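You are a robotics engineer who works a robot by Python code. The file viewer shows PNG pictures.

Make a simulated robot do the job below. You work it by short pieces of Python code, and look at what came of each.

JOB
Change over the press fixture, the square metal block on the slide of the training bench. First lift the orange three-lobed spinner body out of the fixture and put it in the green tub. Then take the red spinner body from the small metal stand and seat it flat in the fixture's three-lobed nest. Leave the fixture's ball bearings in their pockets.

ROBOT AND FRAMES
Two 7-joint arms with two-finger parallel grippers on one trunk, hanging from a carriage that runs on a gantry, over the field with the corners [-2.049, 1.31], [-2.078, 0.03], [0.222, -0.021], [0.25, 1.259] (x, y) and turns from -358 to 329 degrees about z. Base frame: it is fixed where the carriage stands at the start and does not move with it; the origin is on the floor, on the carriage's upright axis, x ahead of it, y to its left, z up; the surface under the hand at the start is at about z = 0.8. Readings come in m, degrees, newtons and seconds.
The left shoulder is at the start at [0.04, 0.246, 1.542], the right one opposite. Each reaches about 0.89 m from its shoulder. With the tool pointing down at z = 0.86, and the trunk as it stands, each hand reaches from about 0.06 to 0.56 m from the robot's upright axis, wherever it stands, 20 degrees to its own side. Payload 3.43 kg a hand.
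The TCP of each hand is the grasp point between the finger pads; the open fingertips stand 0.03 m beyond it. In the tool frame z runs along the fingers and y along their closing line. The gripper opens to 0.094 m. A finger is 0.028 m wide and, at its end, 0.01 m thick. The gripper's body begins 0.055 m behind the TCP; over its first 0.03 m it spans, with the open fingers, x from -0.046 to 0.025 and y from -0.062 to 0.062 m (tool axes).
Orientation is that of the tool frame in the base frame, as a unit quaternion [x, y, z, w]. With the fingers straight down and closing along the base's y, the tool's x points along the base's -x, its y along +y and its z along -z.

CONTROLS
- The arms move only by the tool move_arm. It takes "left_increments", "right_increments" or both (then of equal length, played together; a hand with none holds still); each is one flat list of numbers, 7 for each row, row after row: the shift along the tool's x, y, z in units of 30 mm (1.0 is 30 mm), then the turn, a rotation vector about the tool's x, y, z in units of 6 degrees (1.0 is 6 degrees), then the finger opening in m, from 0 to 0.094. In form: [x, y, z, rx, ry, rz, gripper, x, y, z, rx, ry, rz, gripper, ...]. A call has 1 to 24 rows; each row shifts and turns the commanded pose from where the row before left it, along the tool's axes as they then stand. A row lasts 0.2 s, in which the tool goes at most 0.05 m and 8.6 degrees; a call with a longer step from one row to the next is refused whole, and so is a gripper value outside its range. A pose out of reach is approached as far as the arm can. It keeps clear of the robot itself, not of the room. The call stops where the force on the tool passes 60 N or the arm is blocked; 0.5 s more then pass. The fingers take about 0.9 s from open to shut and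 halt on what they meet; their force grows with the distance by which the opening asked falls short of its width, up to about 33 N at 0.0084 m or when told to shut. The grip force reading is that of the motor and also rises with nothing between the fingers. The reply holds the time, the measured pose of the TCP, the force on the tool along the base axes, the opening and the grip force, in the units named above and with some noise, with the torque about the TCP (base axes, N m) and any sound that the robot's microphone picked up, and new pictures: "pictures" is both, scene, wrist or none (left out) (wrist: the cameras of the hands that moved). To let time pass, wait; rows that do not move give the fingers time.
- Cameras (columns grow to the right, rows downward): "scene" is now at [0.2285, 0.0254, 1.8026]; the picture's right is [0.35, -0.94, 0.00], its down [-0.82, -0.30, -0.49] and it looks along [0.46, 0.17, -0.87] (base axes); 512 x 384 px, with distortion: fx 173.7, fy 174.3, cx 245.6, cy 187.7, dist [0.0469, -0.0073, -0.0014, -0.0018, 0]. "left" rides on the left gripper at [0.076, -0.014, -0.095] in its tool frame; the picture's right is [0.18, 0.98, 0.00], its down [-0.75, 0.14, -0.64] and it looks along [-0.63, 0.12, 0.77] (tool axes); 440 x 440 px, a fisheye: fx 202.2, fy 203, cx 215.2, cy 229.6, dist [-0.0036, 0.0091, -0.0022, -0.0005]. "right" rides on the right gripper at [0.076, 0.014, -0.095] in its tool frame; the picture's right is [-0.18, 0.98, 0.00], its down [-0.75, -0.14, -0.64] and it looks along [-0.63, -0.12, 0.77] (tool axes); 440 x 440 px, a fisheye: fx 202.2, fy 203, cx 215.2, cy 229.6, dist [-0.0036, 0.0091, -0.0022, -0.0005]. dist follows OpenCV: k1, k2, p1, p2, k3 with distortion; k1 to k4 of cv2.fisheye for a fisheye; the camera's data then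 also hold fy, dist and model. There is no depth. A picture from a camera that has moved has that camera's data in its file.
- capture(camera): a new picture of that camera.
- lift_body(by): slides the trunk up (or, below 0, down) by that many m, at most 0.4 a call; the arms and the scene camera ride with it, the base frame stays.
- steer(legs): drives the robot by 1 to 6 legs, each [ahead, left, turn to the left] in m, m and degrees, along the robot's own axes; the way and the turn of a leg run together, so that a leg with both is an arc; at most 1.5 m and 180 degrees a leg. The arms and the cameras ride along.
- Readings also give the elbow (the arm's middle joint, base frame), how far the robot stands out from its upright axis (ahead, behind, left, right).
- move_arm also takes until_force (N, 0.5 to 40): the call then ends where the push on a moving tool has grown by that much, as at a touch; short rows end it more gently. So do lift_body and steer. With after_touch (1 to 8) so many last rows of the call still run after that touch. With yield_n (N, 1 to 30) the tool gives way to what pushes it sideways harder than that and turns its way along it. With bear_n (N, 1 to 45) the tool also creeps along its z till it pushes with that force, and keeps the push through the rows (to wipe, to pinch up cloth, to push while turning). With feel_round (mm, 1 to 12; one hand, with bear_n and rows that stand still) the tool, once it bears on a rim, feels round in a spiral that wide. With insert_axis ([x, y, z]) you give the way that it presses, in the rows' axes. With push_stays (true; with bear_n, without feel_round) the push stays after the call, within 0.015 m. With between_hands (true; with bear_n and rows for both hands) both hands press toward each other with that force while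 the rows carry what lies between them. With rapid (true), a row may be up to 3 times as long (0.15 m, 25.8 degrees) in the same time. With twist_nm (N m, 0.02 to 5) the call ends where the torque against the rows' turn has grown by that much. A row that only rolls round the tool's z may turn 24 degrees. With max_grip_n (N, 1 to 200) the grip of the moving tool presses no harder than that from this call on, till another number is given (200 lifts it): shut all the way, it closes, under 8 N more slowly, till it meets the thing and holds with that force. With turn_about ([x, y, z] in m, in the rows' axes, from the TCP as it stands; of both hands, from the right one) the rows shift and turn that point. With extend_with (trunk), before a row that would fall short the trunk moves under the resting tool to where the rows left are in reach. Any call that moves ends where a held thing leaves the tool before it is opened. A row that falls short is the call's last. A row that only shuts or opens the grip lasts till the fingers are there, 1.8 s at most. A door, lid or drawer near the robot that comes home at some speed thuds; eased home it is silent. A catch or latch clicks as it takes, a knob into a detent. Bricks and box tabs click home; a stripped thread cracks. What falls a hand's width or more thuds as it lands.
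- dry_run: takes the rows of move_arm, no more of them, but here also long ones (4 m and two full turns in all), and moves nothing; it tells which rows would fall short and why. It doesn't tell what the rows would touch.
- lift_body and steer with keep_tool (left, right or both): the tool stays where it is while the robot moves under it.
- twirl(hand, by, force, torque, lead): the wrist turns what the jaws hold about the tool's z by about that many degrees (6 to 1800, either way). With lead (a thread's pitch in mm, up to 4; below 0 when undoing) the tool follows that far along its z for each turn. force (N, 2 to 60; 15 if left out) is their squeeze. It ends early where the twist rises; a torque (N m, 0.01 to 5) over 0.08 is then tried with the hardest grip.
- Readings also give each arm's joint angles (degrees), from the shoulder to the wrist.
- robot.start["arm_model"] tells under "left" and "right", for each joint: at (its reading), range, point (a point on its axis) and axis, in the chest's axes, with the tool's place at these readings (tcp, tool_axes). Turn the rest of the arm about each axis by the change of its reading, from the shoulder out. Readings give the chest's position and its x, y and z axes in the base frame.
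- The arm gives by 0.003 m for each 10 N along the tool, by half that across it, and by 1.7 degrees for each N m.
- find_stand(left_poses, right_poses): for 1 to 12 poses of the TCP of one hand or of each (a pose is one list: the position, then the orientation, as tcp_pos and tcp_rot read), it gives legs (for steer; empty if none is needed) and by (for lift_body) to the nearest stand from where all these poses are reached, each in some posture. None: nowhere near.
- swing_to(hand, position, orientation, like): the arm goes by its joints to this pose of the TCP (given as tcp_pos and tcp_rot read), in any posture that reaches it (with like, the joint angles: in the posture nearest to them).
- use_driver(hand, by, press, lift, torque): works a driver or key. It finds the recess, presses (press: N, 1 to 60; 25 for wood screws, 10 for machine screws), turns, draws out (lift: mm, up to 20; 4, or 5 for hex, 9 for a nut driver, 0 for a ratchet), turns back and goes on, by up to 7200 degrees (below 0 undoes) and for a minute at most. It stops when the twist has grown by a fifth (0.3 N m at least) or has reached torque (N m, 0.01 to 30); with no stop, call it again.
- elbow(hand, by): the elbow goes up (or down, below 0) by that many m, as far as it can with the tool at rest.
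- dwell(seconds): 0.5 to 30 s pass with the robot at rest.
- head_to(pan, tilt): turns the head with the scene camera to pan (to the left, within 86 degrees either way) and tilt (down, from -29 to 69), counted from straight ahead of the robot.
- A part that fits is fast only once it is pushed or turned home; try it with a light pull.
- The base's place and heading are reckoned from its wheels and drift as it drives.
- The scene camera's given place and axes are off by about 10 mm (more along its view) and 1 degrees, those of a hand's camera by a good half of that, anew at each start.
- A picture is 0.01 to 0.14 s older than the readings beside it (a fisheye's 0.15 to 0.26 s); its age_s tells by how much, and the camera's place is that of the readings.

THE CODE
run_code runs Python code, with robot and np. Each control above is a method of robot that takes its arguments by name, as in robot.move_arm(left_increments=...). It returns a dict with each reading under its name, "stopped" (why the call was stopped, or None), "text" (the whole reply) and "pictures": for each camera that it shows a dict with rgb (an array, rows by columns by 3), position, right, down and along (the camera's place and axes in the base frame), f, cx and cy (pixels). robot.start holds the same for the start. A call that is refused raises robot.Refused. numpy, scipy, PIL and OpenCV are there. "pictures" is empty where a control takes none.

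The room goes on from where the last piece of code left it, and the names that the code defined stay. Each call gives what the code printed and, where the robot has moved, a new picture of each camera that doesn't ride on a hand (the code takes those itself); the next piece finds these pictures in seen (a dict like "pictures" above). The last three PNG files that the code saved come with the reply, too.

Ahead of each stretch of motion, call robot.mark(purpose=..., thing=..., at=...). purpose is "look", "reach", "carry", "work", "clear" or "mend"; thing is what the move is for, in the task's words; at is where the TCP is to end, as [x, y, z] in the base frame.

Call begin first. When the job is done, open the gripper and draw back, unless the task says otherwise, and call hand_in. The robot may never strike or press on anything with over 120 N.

Request:
begin()

```text
The code runs in /workdir/runs/start0.
time_s: 0.0
left_tcp_pos: [0.4012, 0.3965, 1.1867]
left_tcp_rot: [0.0, 1.0, 0.0, -0.001]
left_ft_force: [-0.5, 0.8, 0.0]
left_wrist_torque: [0.0, -0.03, -0.01]
left_gripper_width: 0.0939
left_grip_force: 0.0
left_joint angles: [65.0, 70.7, -75.7, 108.9, -83.7, -10.6, 126.6]
left_elbow: [0.168, 0.5562, 1.4882]
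right_tcp_pos: [0.5332, 0.0449, 1.2255]
right_tcp_rot: [0.0, 1.0, 0.0, -0.001]
right_ft_force: [1.0, 1.2, 0.2]
right_wrist_torque: [0.02, -0.01, -0.03]
right_gripper_width: 0.0942
right_grip_force: 0.1
right_joint angles: [35.1, -15.9, -30.7, 76.7, 13.8, -115.0, 21.2]
right_elbow: [0.2494, -0.1383, 1.2948]
trunk travel left (down, up): [-0.695, 0.086]
robot x, y, heading: [-0.0021, -0.0005, -0.1]
stands out: [0.583, 0.094, 0.63, 0.317]
chest position: [0.0007, -0.0005, 1.5412]
chest axes: [[1.0, 0.0, 0.0], [0.0, 1.0, 0.0], [0.0, 0.0, 1.0]]
head pan, tilt: [20.4, 60.8]
at 0 s; pictures: scene
```

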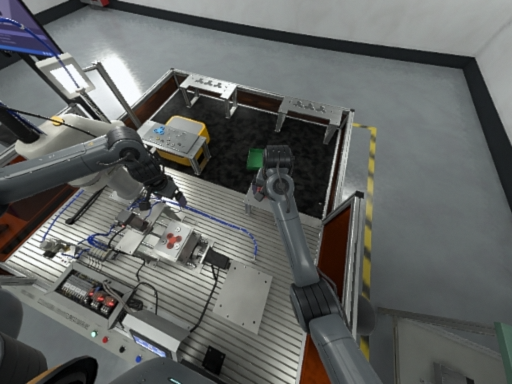

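```python
from PIL import Image
import cv2, json
print({k:(v if k not in('pictures','arm_model','text') else '...') for k,v in robot.start.items()})
P={}
for c in ['scene','left','right']:
    r=robot.capture(camera=c)
    p=r['pictures'][c]; P[c]=p
    print(c,{k:v for k,v in p.items() if k!='rgb'})
    im=Image.fromarray(p['rgb']); s=3 if c=='scene' else 2.5
    im.resize((int(im.width*s),int(im.height*s)),Image.LANCZOS).save(c+'.png')
print(robot.start['arm_model'])
```

```text
{'stopped': None, 'text': '...', 'time_s': 0.0, 'left_tcp_pos': [0.4012, 0.3965, 1.1867], 'left_tcp_rot': [0.0, 1.0, 0.0, -0.001], 'left_ft_force': [-0.5, 0.8, 0.0], 'left_wrist_torque': [0.0, -0.03, -0.01], 'left_gripper_width': 0.0939, 'left_grip_force': 0.0, 'left_joint angles': [65.0, 70.7, -75.7, 108.9, -83.7, -10.6, 126.6], 'left_elbow': [0.168, 0.5562, 1.4882], 'right_tcp_pos': [0.5332, 0.0449, 1.2255], 'right_tcp_rot': [0.0, 1.0, 0.0, -0.001], 'right_ft_force': [1.0, 1.2, 0.2], 'right_wrist_torque': [0.02, -0.01, -0.03], 'right_gripper_width': 0.0942, 'right_grip_force': 0.1, 'right_joint angles': [35.1, -15.9, -30.7, 76.7, 13.8, -115.0, 21.2], 'right_elbow': [0.2494, -0.1383, 1.2948], 'trunk travel left (down, up)': [-0.695, 0.086], 'robot x, y, heading': [-0.0021, -0.0005, -0.1], 'stands out': [0.583, 0.094, 0.63, 0.317], 'chest position': [0.0007, -0.0005, 1.5412], 'chest axes': [[1.0, 0.0, 0.0], [0.0, 1.0, 0.0], [0.0, 0.0, 1.0]], 'head pan, tilt': [20.4, 60.8], 'pictures': '...', 'arm_model': '...'}
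scene {'position': array([0.2285, 0.0254, 1.8026]), 'right': array([ 0.348 , -0.9375,  0.    ]), 'down': array([-0.8184, -0.3038, -0.4877]), 'along': array([ 0.4572,  0.1697, -0.873 ]), 'f': 173.7, 'cx': 245.6, 'cy': 187.7, 'fy': 174.3, 'dist': array([ 0.0469, -0.0073, -0.0014, -0.0018,  0.    ]), 'model': 'radial', 'age_s': 0.078}
left {'position': array([0.3255, 0.3831, 1.2809]), 'right': array([-0.1846,  0.9828, -0.    ]), 'down': array([0.7544, 0.1417, 0.6409]), 'along': array([ 0.6299,  0.1182, -0.7676]), 'f': 202.2, 'cx': 215.2, 'cy': 229.6, 'fy': 203.0, 'dist': array([-0.0036,  0.0091, -0.0022, -0.0005]), 'model': 'fisheye', 'age_s': 0.187}
right {'position': array([0.4561, 0.0585, 1.3206]), 'right': array([ 1.844e-01,  9.828e-01, -8.000e-04]), 'down': array([ 0.7529, -0.1407,  0.6429]), 'along': array([ 0.6319, -0.1192, -0.7659]), 'f': 202.2, 'cx': 215.2, 'cy': 229.6, 'fy': 203.0, 'dist': array([-0.0036,  0.0091, -0.0022, -0.0005]), 'model': 'fisheye', 'age_s': 0.179}
{'left': {'at': [65.02, 70.74, -75.71, 108.91, -83.65, -10.63, 126.58], 'range': [[-66.0, 170.0], [-23.0, 147.0], [-147.0, 147.0], [2.0, 144.0], [-84.0, 84.0], [-115.0, 115.0], [-172.0, 172.0]], 'point': [[0.04, 0.1732, 0.0], [0.04, 0.2462, 0.0], [0.0704, 0.3421, -0.0141], [0.1705, 0.556, -0.0523], [0.4113, 0.4085, -0.0888], [0.4027, 0.3969, -0.1656], [0.4027, 0.3969, -0.2206]], 'axis': [[0.0, -1.0, 0.0], [0.4223, 0.0, 0.9065], [-0.299, -0.944, 0.1393], [-0.198, -0.0814, -0.9768], [-0.5854, -0.7895, 0.1845], [-0.8033, 0.5956, -0.0001], [0.0, 0.0001, 1.0]], 'slides': [False, False, False, False, False, False, False], 'tcp': [0.4027, 0.3969, -0.3556], 'tool_axes': [[-1.0, -0.0004, 0.0], [-0.0004, 1.0, -0.0001], [0.0, -0.0001, -1.0]]}, 'right': {'at': [35.12, -15.87, -30.67, 76.67, 13.82, -115.04, 21.18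], 'range': [[-66.0, 170.0], [-23.0, 147.0], [-147.0, 147.0], [2.0, 144.0], [-84.0, 84.0], [-115.0, 115.0], [-172.0, 172.0]], 'point': [[0.04, -0.1732, 0.0], [0.04, -0.2462, 0.0], [0.0962, -0.2184, -0.0799], [0.247, -0.1382, -0.2475], [0.4671, 0.0196, -0.1595], [0.5331, 0.0452, -0.1264], [0.5331, 0.0452, -0.1814]], 'axis': [[0.0, -1.0, 0.0], [-0.8179, 0.0, -0.5753], [0.5534, 0.2735, -0.7867], [0.5526, -0.8273, 0.1011], [0.3947, 0.153, -0.906], [0.3613, -0.9325, 0.0], [0.0, 0.0001, -1.0]], 'slides': [False, False, False, False, False, False, False], 'tcp': [0.5331, 0.0452, -0.3164], 'tool_axes': [[-1.0, 0.0, 0.0], [0.0, 1.0, 0.0001], [0.0, 0.0001, -1.0]]}}
at 0 s; pictures: scene.png, left.png, right.png
```

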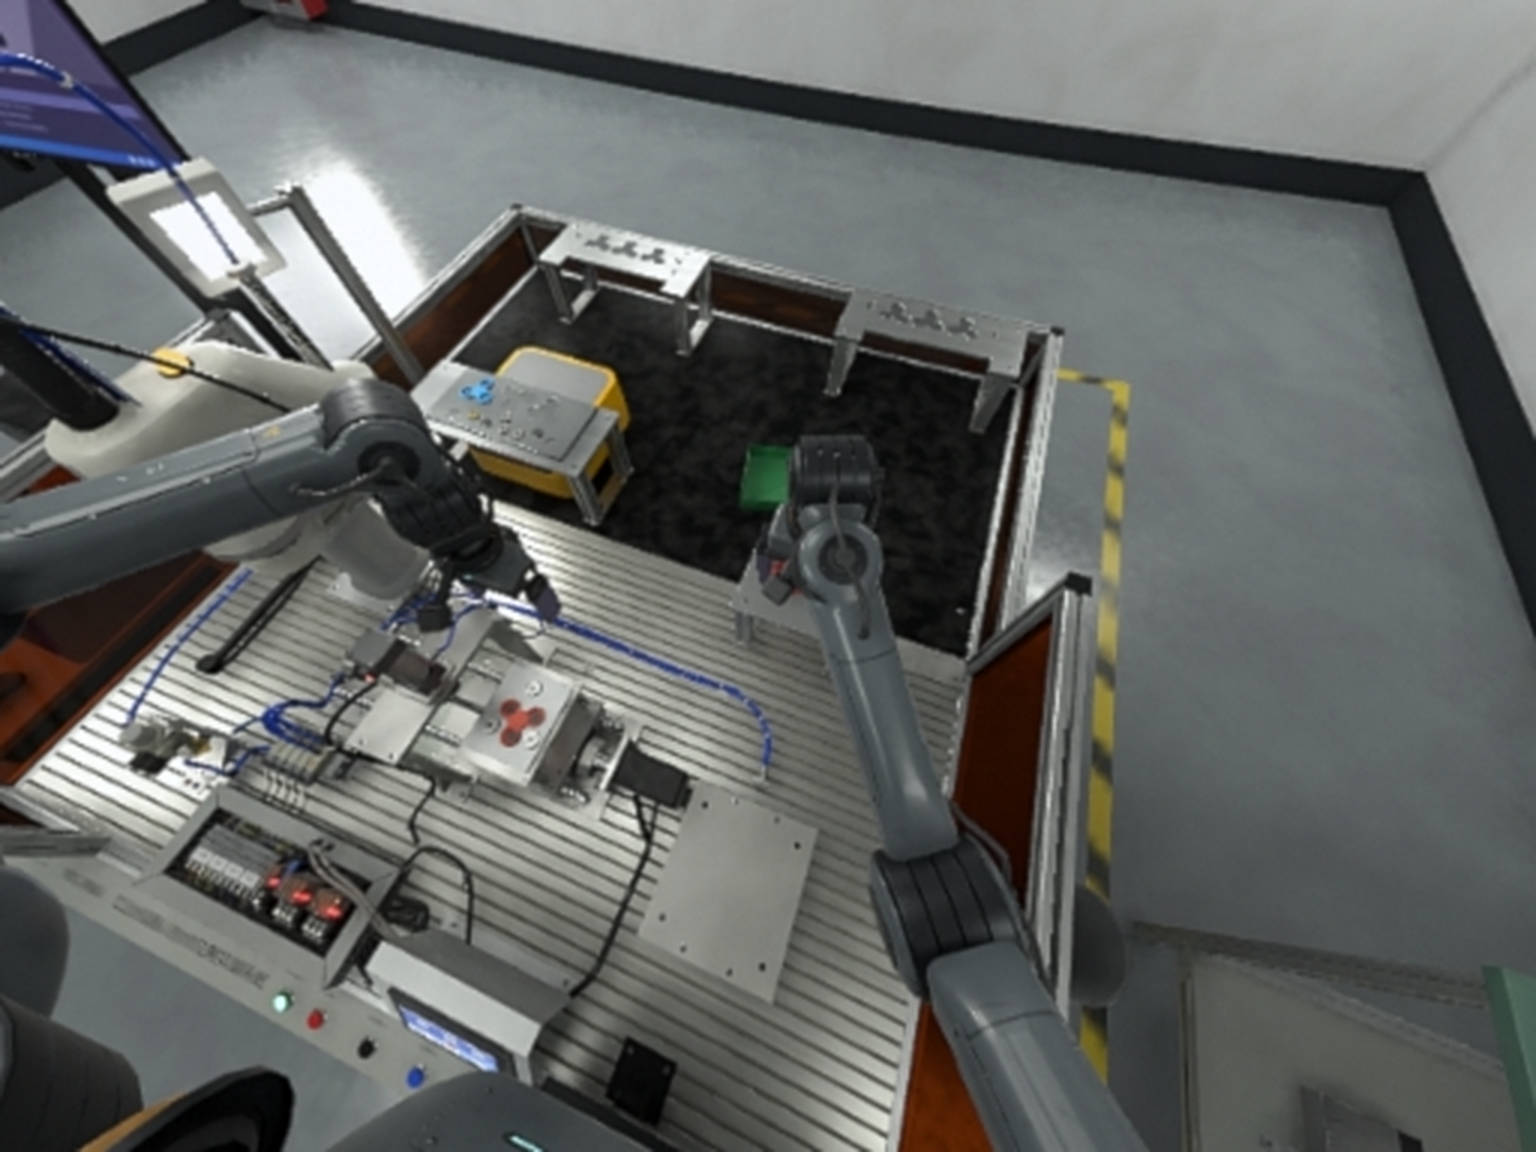

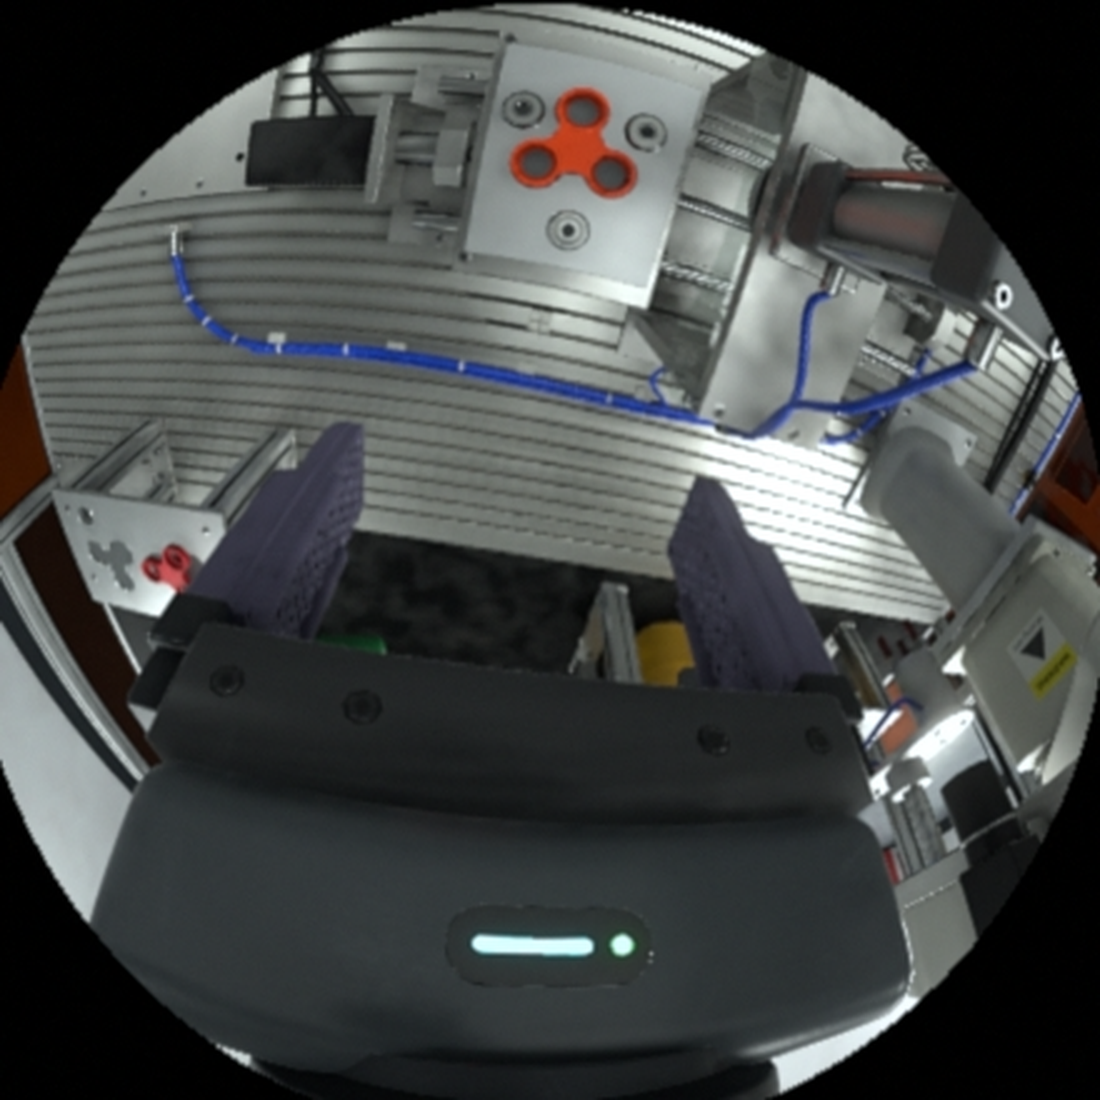

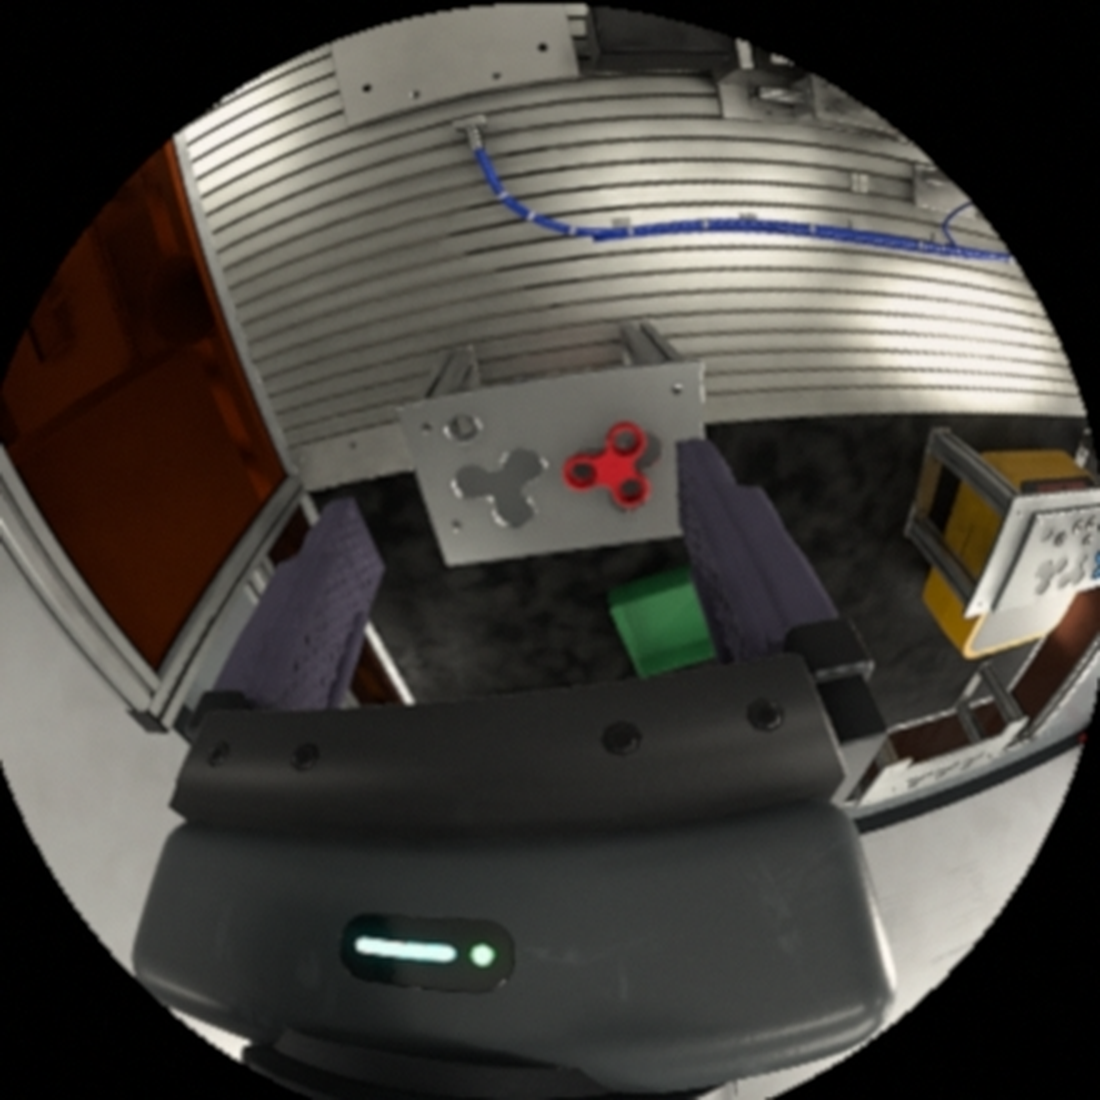

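```python
from scipy.spatial.transform import Rotation as Rot
from scipy.optimize import least_squares
def Kof(p): return np.array([[p['f'],0,p['cx']],[0,p['fy'],p['cy']],[0,0,1.]])
def Rof(p):
    R=np.stack([p['right'],p['down'],p['along']],1)
    U,S,Vt=np.linalg.svd(R); return U@Vt
def ray(p,uv):
    uv=np.array(uv,float).reshape(-1,1,2)
    if p['model']=='fisheye':
        x=(uv[:,0,0]-p['cx'])/p['f']; y=(uv[:,0,1]-p['cy'])/p['fy']
        td=np.hypot(x,y); t=td.copy(); k=p['dist']
        for i in range(10): t=td/(1+k[0]*t**2+k[1]*t**4+k[2]*t**6+k[3]*t**8)
        s=np.sin(t)/np.maximum(td,1e-9)
        d=np.stack([x*s,y*s,np.cos(t)],1)
    else:
        n=cv2.undistortPoints(uv,Kof(p),np.array(p['dist'])).reshape(-1,2)
        d=np.c_[n,np.ones(len(n))]; d/=np.linalg.norm(d,axis=1)[:,None]
    return d@Rof(p).T
def proj(p,X):
    X=np.array(X,float).reshape(-1,3); c=(X-p['position'])@Rof(p)
    if p['model']=='fisheye':
        r=np.hypot(c[:,0],c[:,1]); t=np.arctan2(r,c[:,2]); k=p['dist']
        td=t*(1+k[0]*t**2+k[1]*t**4+k[2]*t**6+k[3]*t**8); s=td/np.maximum(r,1e-12)
        return np.stack([p['cx']+p['f']*s*c[:,0],p['cy']+p['fy']*s*c[:,1]],1)
    return cv2.projectPoints(c,np.zeros(3),np.zeros(3),Kof(p),np.array(p['dist']))[0].reshape(-1,2)
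def onz(p,uv,z):
    d=ray(p,uv); t=(z-p['position'][2])/d[:,2]; return p['position']+d*t[:,None]
def tri(obs):
    A=np.zeros((3,3));b=np.zeros(3)
    for p,uv in obs:
        d=ray(p,uv)[0]; M=np.eye(3)-np.outer(d,d); A+=M; b+=M@p['position']
    X=np.linalg.solve(A,b)
    return X,[np.round(proj(p,X)[0]-uv,1) for p,uv in obs]
def crop(p,box,s,name,grid=10):
    x0,y0,x1,y1=box
    im=cv2.resize(np.ascontiguousarray(p['rgb'][y0:y1,x0:x1]).astype(np.uint8),None,fx=s,fy=s,interpolation=cv2.INTER_CUBIC)
    if grid:
        for x in range((x0//grid+1)*grid,x1,grid):
            X=int((x-x0+.5)*s); cv2.line(im,(X,0),(X,8),(255,255,0),1); cv2.putText(im,str(x),(X-12,20),0,.38,(255,255,0),1)
        for y in range((y0//grid+1)*grid,y1,grid):
            Y=int((y-y0+.5)*s); cv2.line(im,(0,Y),(8,Y),(255,255,0),1); cv2.putText(im,str(y),(10,Y+4),0,.38,(255,255,0),1)
    if name: Image.fromarray(im).save(name)
    return im
def avg(cam,n=6):
    ps=[robot.capture(camera=cam)['pictures'][cam] for i in range(n)]
    p=dict(ps[-1]); p['rgb']=np.mean([q['rgb'].astype(float) for q in ps],0).round().astype(np.uint8)
    for k in ['position','right','down','along']: p[k]=np.mean([q[k] for q in ps],0)
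    return p
S0=avg('scene');L0=avg('left');R0=avg('right')
crop(S0,(120,130,310,280),7,'a.png')
crop(L0,(170,5,300,135),8,'b.png')
crop(R0,(150,120,300,280),7,'c.png')
print(L0['position'],R0['position'])
```

```text
[0.3255 0.3831 1.2809] [0.4561 0.0585 1.3206]
at 0 s; pictures: a.png, b.png, c.png
```

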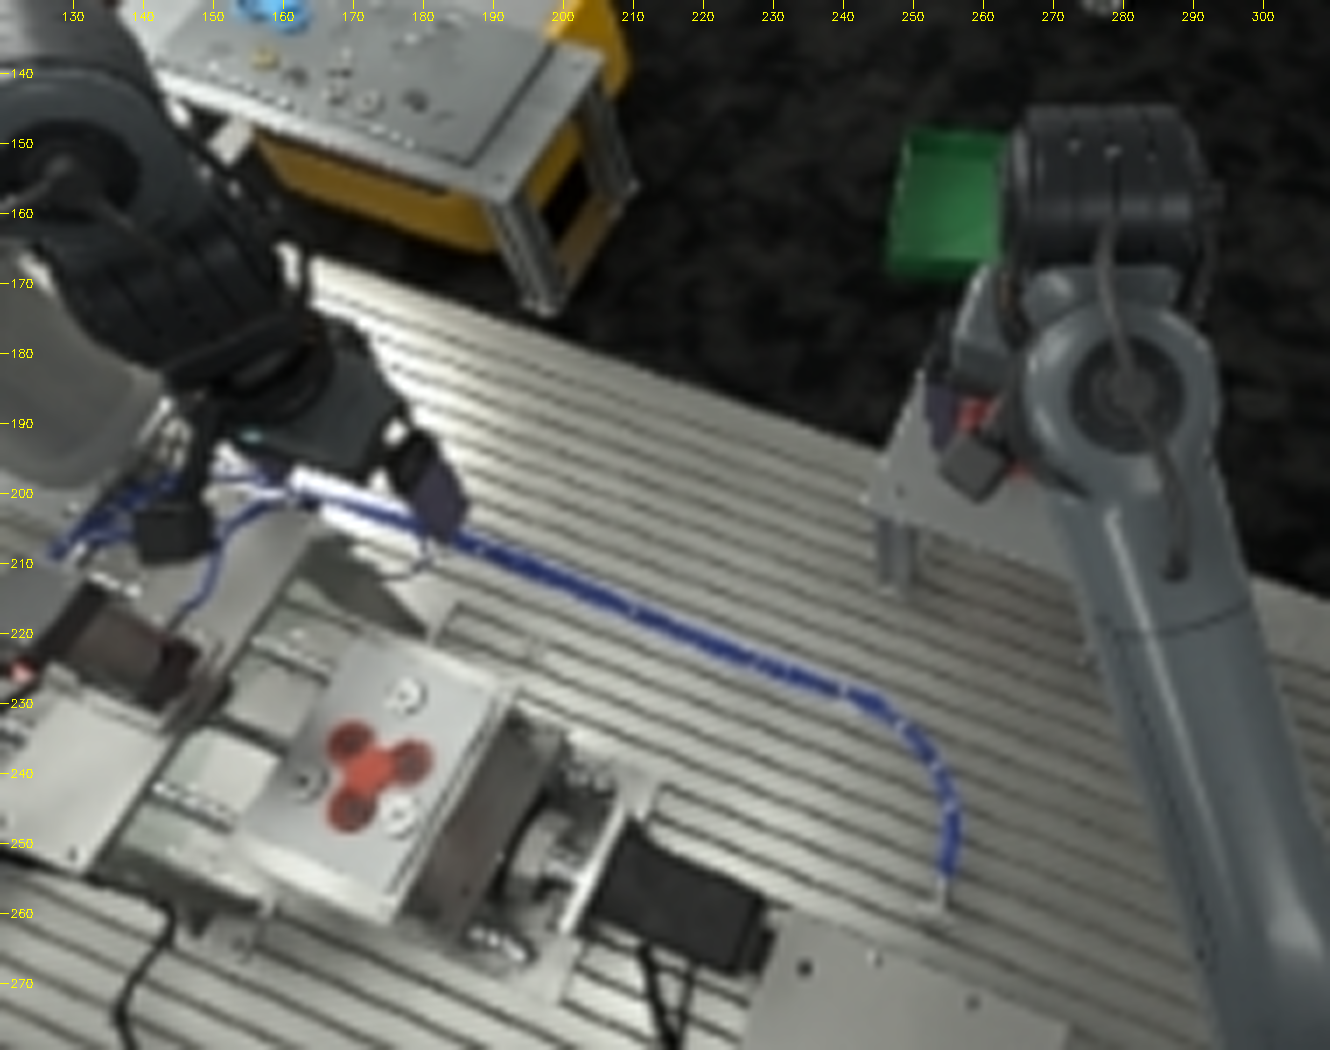

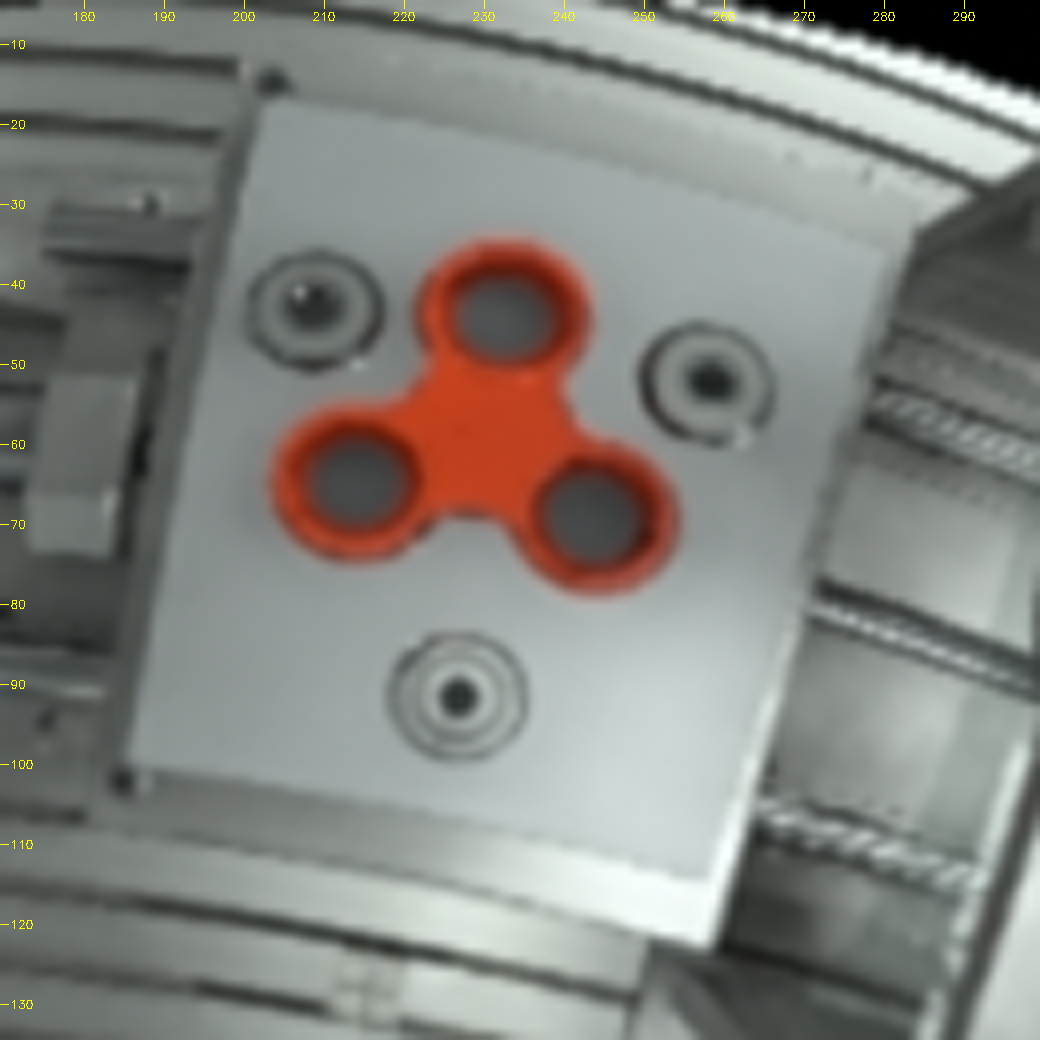

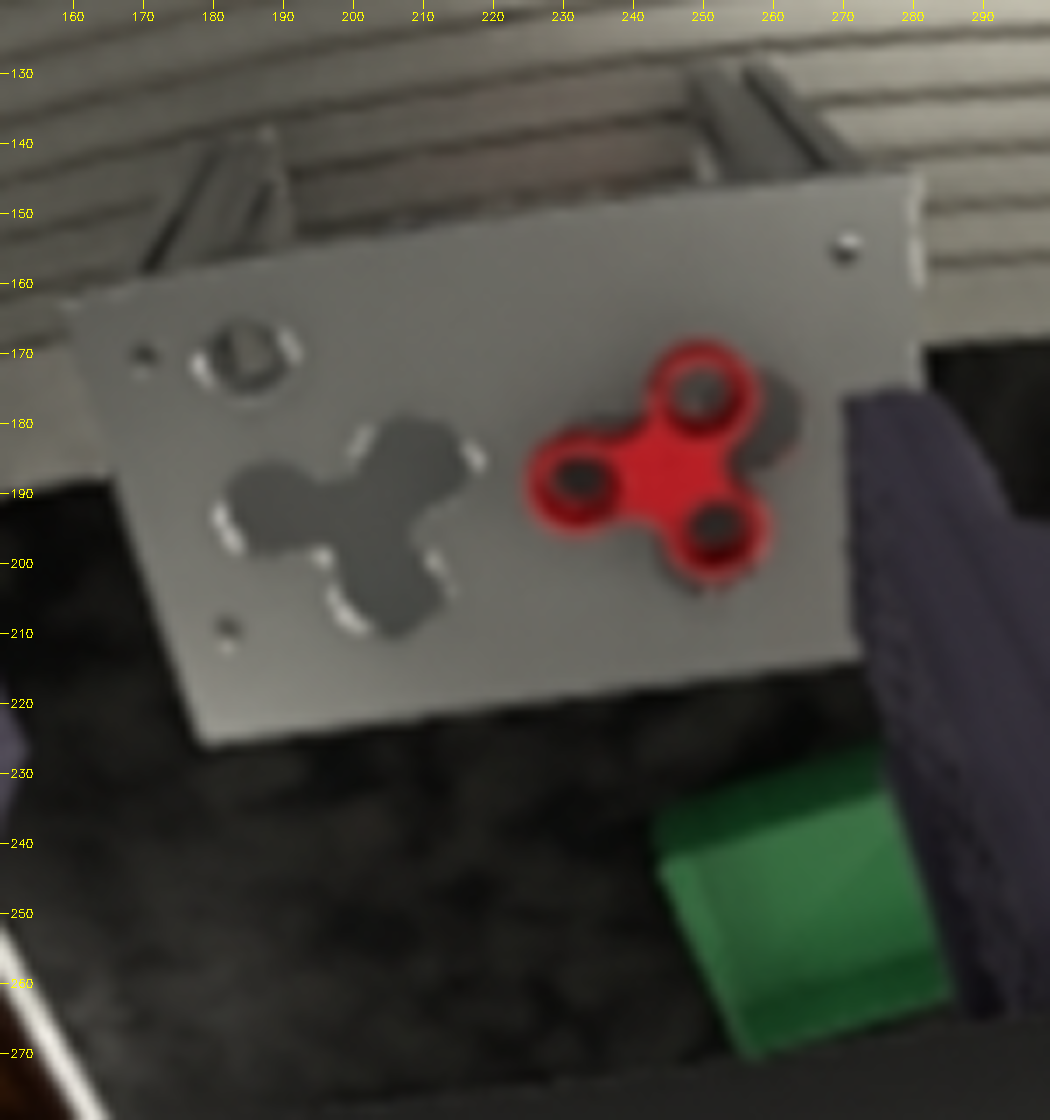

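```python
pairs={'A':((232.6,43.5),(169.6,245.2)),'B':((214.3,64.8),(178.1,238.4)),'C':((243.9,69.0),(169.6,235.6)),
'b1':((209,43.1),(176.5,246.2)),'b2':((258,52.4),(163.4,241.1)),'b3':((226.8,91.5),(177.5,228.6))}
for k,(l,s) in pairs.items(): print(k,*tri([(L0,np.array(l)),(S0,np.array(s))]))
crop(L0,(10,160,110,260),10,'a.png')
crop(S0,(230,135,290,220),14,'b.png')
crop(L0,(115,230,175,280),14,'c.png')
```

```text
A [0.26013994 0.39255614 1.00427574] [array([ 0.2, -0.2]), array([ 0.1, -0. ])]
B [0.29594492 0.37522388 1.00286552] [array([-0.9,  1.3]), array([-0.4,  0.3])]
C [0.29391879 0.41139496 1.01454373] [array([-0.5,  0.6]), array([-0.2,  0.1])]
b1 [0.26579462 0.36372126 1.00200079] [array([-0.4,  0.4]), array([-0.2,  0.1])]
b2 [0.2656129  0.42436897 1.01107572] [array([ 0.2, -0.1]), array([ 0.1, -0. ])]
b3 [0.33038974 0.39663937 1.01342917] [array([-1.5,  2.5]), array([-0.7,  0.7])]
at 0 s; pictures: a.png, b.png, c.png
```

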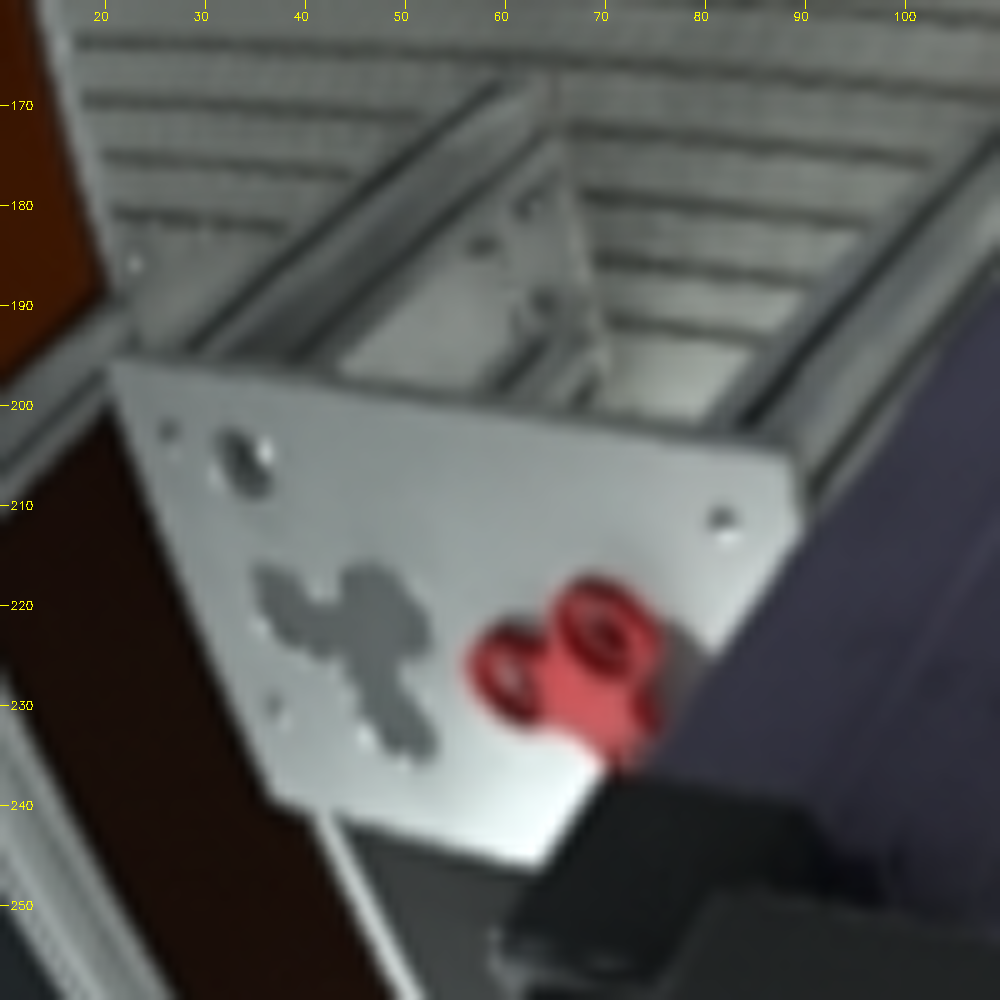

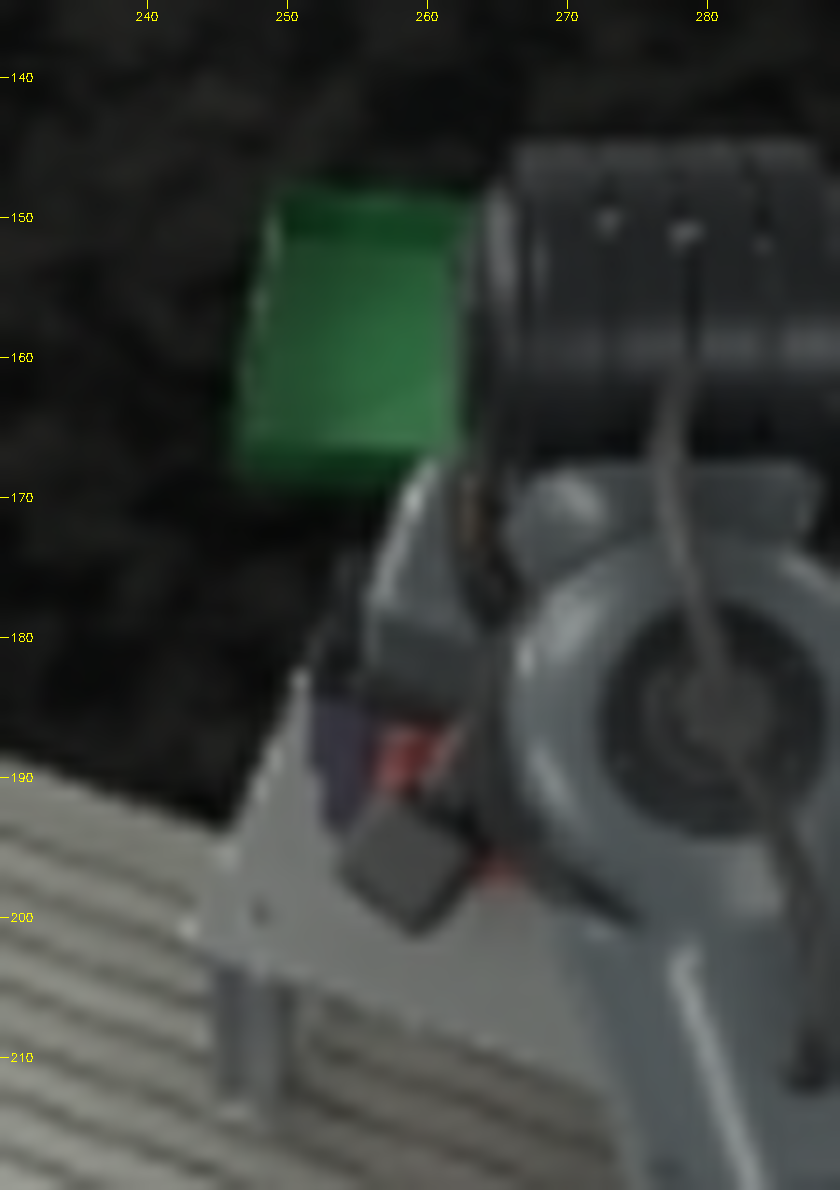

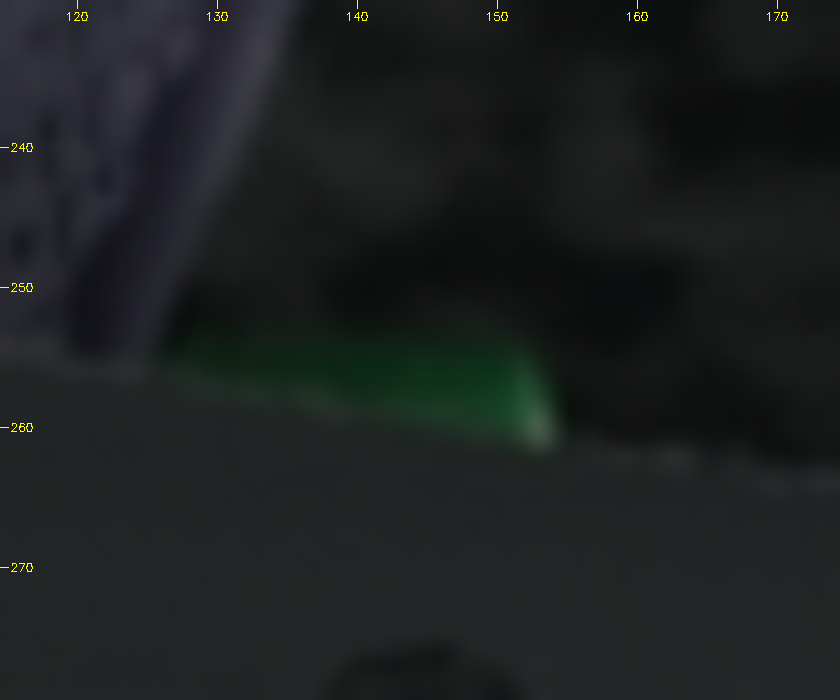

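```python
A=np.array
pts={'c+y':[(R0,(280.9,144.1)),(L0,(88.8,205)),(S0,(242.6,200.9))],
'h+y':[(R0,(270.2,155.2)),(L0,(81.8,211.5)),(S0,(248.1,199.7))],
'h-y':[(R0,(170.2,170.4)),(L0,(26.3,202.7))],
'hfar-y':[(R0,(182.1,209.5)),(L0,(36.9,230.3))],
'big':[(R0,(184.5,170.2)),(L0,(33.8,205.7))],
'cfar-y':[(R0,(178.4,226.1)),(L0,(36.7,239.5))],
'cnear-y':[(R0,(158.4,162.6)),(L0,(20.3,195.7))],
'rednear':[(R0,(249.8,174.9)),(L0,(70.2,222.5))],
'red-y':[(R0,(231.5,188.5)),(L0,(60.7,227))],
'hose':[(R0,(191,59.5)),(L0,(70.5,101.5)),(S0,(254.6,254.7))],
'ph1':[(R0,(216.7,18.5)),(L0,(95.5,62.3)),(S0,(234.3,267.8))],
}
np.set_printoptions(precision=4,suppress=True)
for k,o in pts.items(): print(k,*tri([(p,A(u)) for p,u in o]))
for z in (0.8,0.83,0.85):
    print(z,'tub scene',onz(S0,[(249,147.3),(246.3,166),(262,166.5),(263,148.5),(246.5,169)],z))
    print(z,'tub right',onz(R0,[(242.6,236.5),(243.5,243.5),(256.5,271),(275,226),(276,232.5),(285,262)],z))
def ortho(p,c,z,half,res,name=None):
    n=int(2*half/res); 
    xs=c[0]+half-(np.arange(n)+.5)*res; ys=c[1]+half-(np.arange(n)+.5)*res
    X,Y=np.meshgrid(xs,ys,indexing='ij')
    uv=proj(p,np.stack([X.ravel(),Y.ravel(),np.full(X.size,z)],1)).reshape(n,n,2).astype(np.float32)
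    im=cv2.remap(np.ascontiguousarray(p['rgb']),uv[...,0],uv[...,1],cv2.INTER_CUBIC)
    st=0.1 if half>0.2 else (0.02 if half>0.07 else 0.01)
    for x in np.arange(np.ceil((c[0]-half)/st)*st,c[0]+half,st):
        r=int((c[0]+half-x)/res); cv2.line(im,(0,r),(8,r),(255,255,0),1); cv2.putText(im,'%.2f'%x,(10,r+4),0,.38,(255,255,0),1)
    for y in np.arange(np.ceil((c[1]-half)/st)*st,c[1]+half,st):
        r=int((c[1]+half-y)/res); cv2.line(im,(r,0),(r,8),(255,255,0),1); cv2.putText(im,'%.2f'%y,(r-14,20),0,.38,(255,255,0),1)
    if name: Image.fromarray(im).save(name)
    return im
ortho(S0,(0.5,0.3),0.82,0.7,0.0014,'a.png');ortho(L0,(0.29,0.39),1.0,0.09,0.0002,'b.png');ortho(R0,(0.63,0.05),0.97,0.15,0.0003,'c.png');
```

```text
c+y [0.5717 0.1632 0.973 ] [array([3.7, 0.9]), array([1.2, 4.1]), array([1.1, 2.6])]
h+y [0.59   0.1402 0.9737] [array([3. , 0.5]), array([1. , 3.4]), array([1. , 2.1])]
h-y [ 0.5856 -0.0539  0.9682] [array([-0.6, -0.8]), array([0.3, 0.7])]
hfar-y [ 0.678  -0.0557  0.9679] [array([-0.3, -0.5]), array([0.1, 0.4])]
big [ 0.5922 -0.0271  0.967 ] [array([-0.4, -0.6]), array([0.2, 0.5])]
cfar-y [ 0.7182 -0.0766  0.9689] [array([-0.5, -0.9]), array([0.2, 0.7])]
cnear-y [ 0.5657 -0.0716  0.9674] [array([-0.4, -0.5]), array([0.2, 0.4])]
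rednear [0.6227 0.0928 0.9712] [array([-0.3, -0.6]), array([0.1, 0.5])]
red-y [0.6452 0.0539 0.9708] [array([-0.6, -1. ]), array([0.3, 0.9])]
hose [0.3741 0.0245 0.8168] [array([ 2.6, -1. ]), array([-0.4,  2.5]), array([0.7, 1.4])]
ph1 [0.2805 0.1006 0.8202] [array([ 2.8, -1.6]), array([-0.1,  2.4]), array([1. , 1.2])]
0.8 tub scene [[1.0897 0.3175 0.8   ]
 [0.9201 0.2768 0.8   ]
 [0.9547 0.171  0.8   ]
 [1.1152 0.2146 0.8   ]
 [0.8964 0.2665 0.8   ]]
0.8 tub right [[0.9338 0.0656 0.8   ]
 [0.9682 0.0656 0.8   ]
 [1.1395 0.1062 0.8   ]
 [0.9073 0.1809 0.8   ]
 [0.9378 0.1848 0.8   ]
 [1.1086 0.2277 0.8   ]]
0.83 tub scene [[1.0639 0.3087 0.83  ]
 [0.8994 0.2693 0.83  ]
 [0.933  0.1666 0.83  ]
 [1.0887 0.2089 0.83  ]
 [0.8764 0.2593 0.83  ]]
0.83 tub right [[0.9063 0.0651 0.83  ]
 [0.9387 0.0652 0.83  ]
 [1.1002 0.1035 0.83  ]
 [0.8813 0.1739 0.83  ]
 [0.91   0.1776 0.83  ]
 [1.071  0.218  0.83  ]]
0.85 tub scene [[1.0467 0.3029 0.85  ]
 [0.8856 0.2643 0.85  ]
 [0.9185 0.1637 0.85  ]
 [1.071  0.2051 0.85  ]
 [0.8631 0.2545 0.85  ]]
0.85 tub right [[0.8879 0.0649 0.85  ]
 [0.919  0.0649 0.85  ]
 [1.0739 0.1016 0.85  ]
 [0.864  0.1692 0.85  ]
 [0.8915 0.1727 0.85  ]
 [1.046  0.2115 0.85  ]]
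at 0 s; pictures: a.png, b.png, c.png
```

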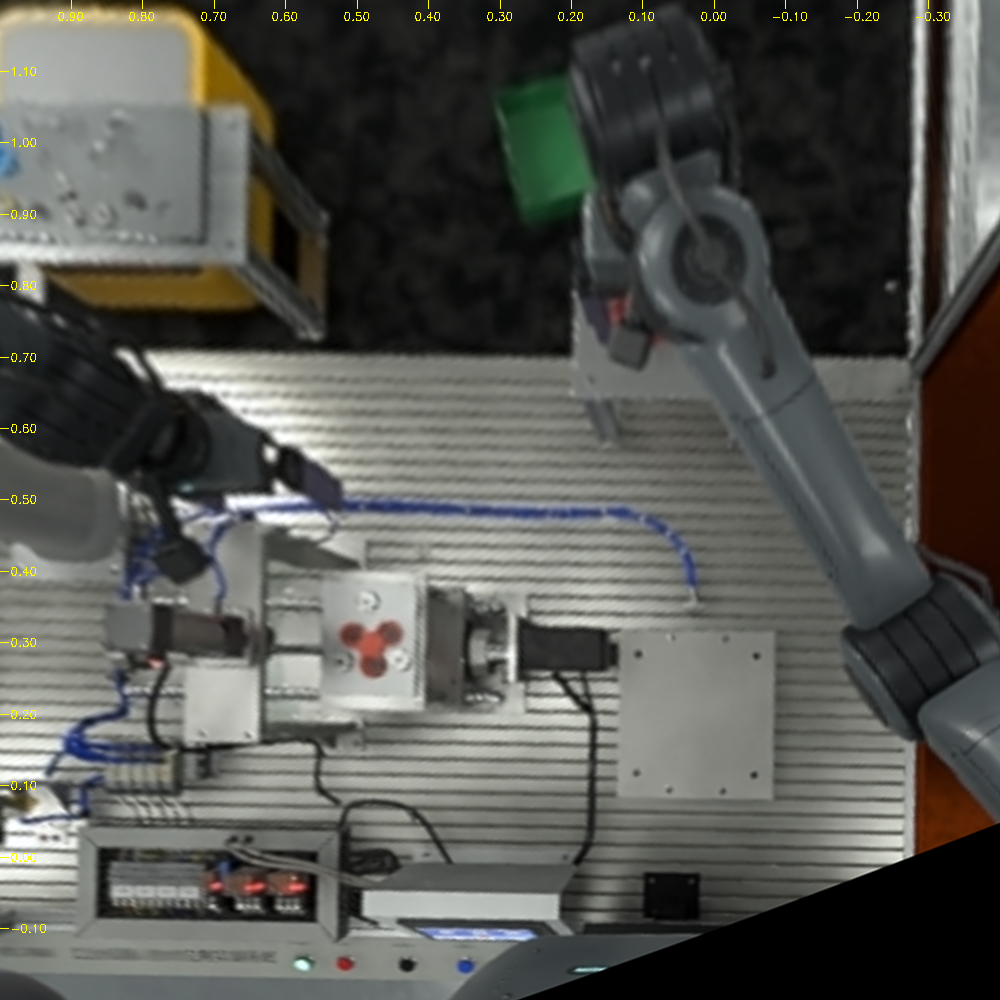

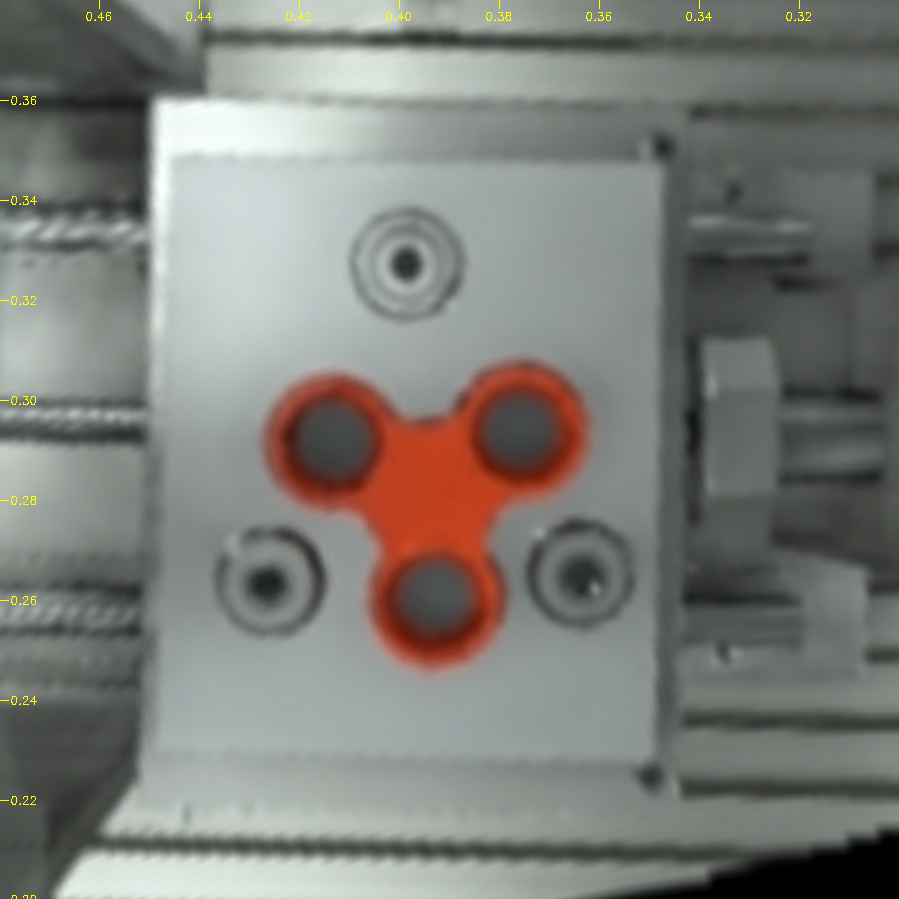

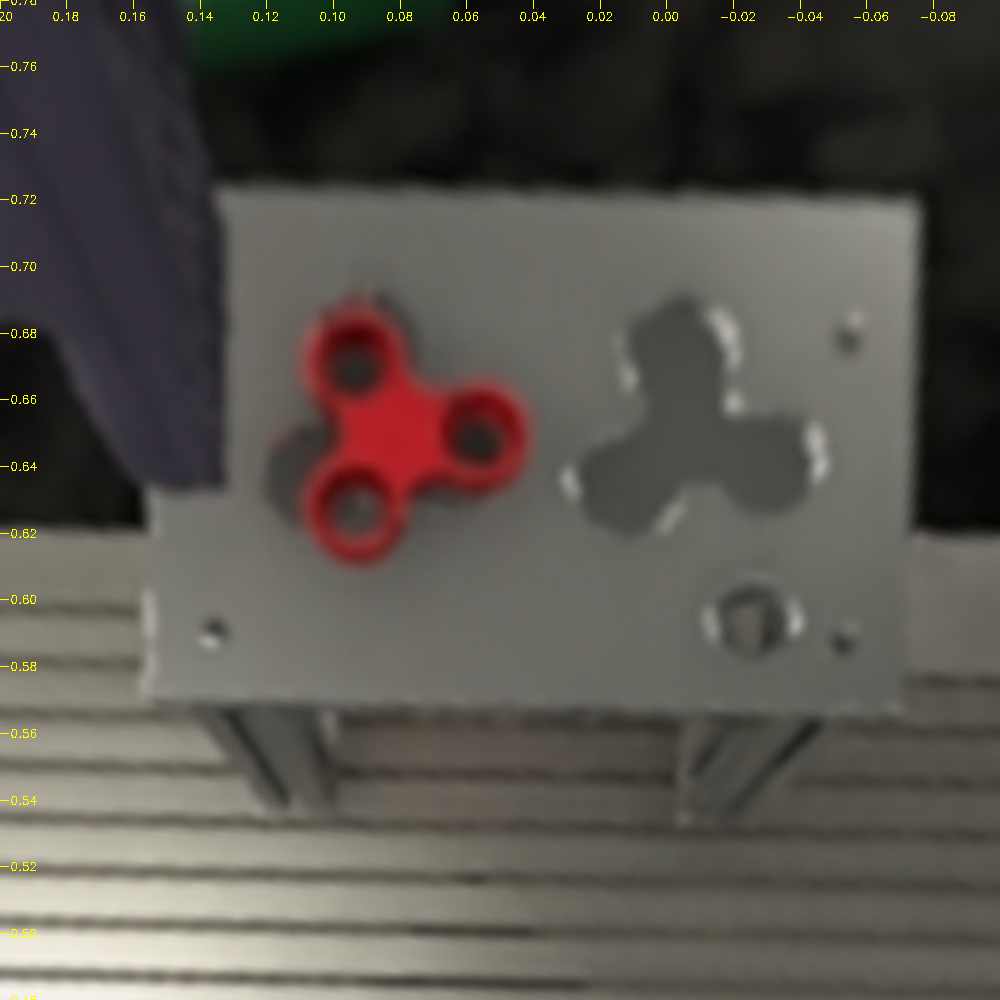

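```python
print('guard cap',*tri([(S0,A((359.3,193.3))),(R0,A((60,288)))]))
crop(S0,(0,90,190,280),6,'a.png')
crop(L0,(270,10,440,330),4,'b.png',20)
crop(S0,(290,100,420,384),4,'c.png',20);
```

```text
guard cap [ 0.6892 -0.2956  1.1631] [array([0.1, 2.3]), array([2.4, 4. ])]
at 0 s; pictures: a.png, b.png, c.png
```

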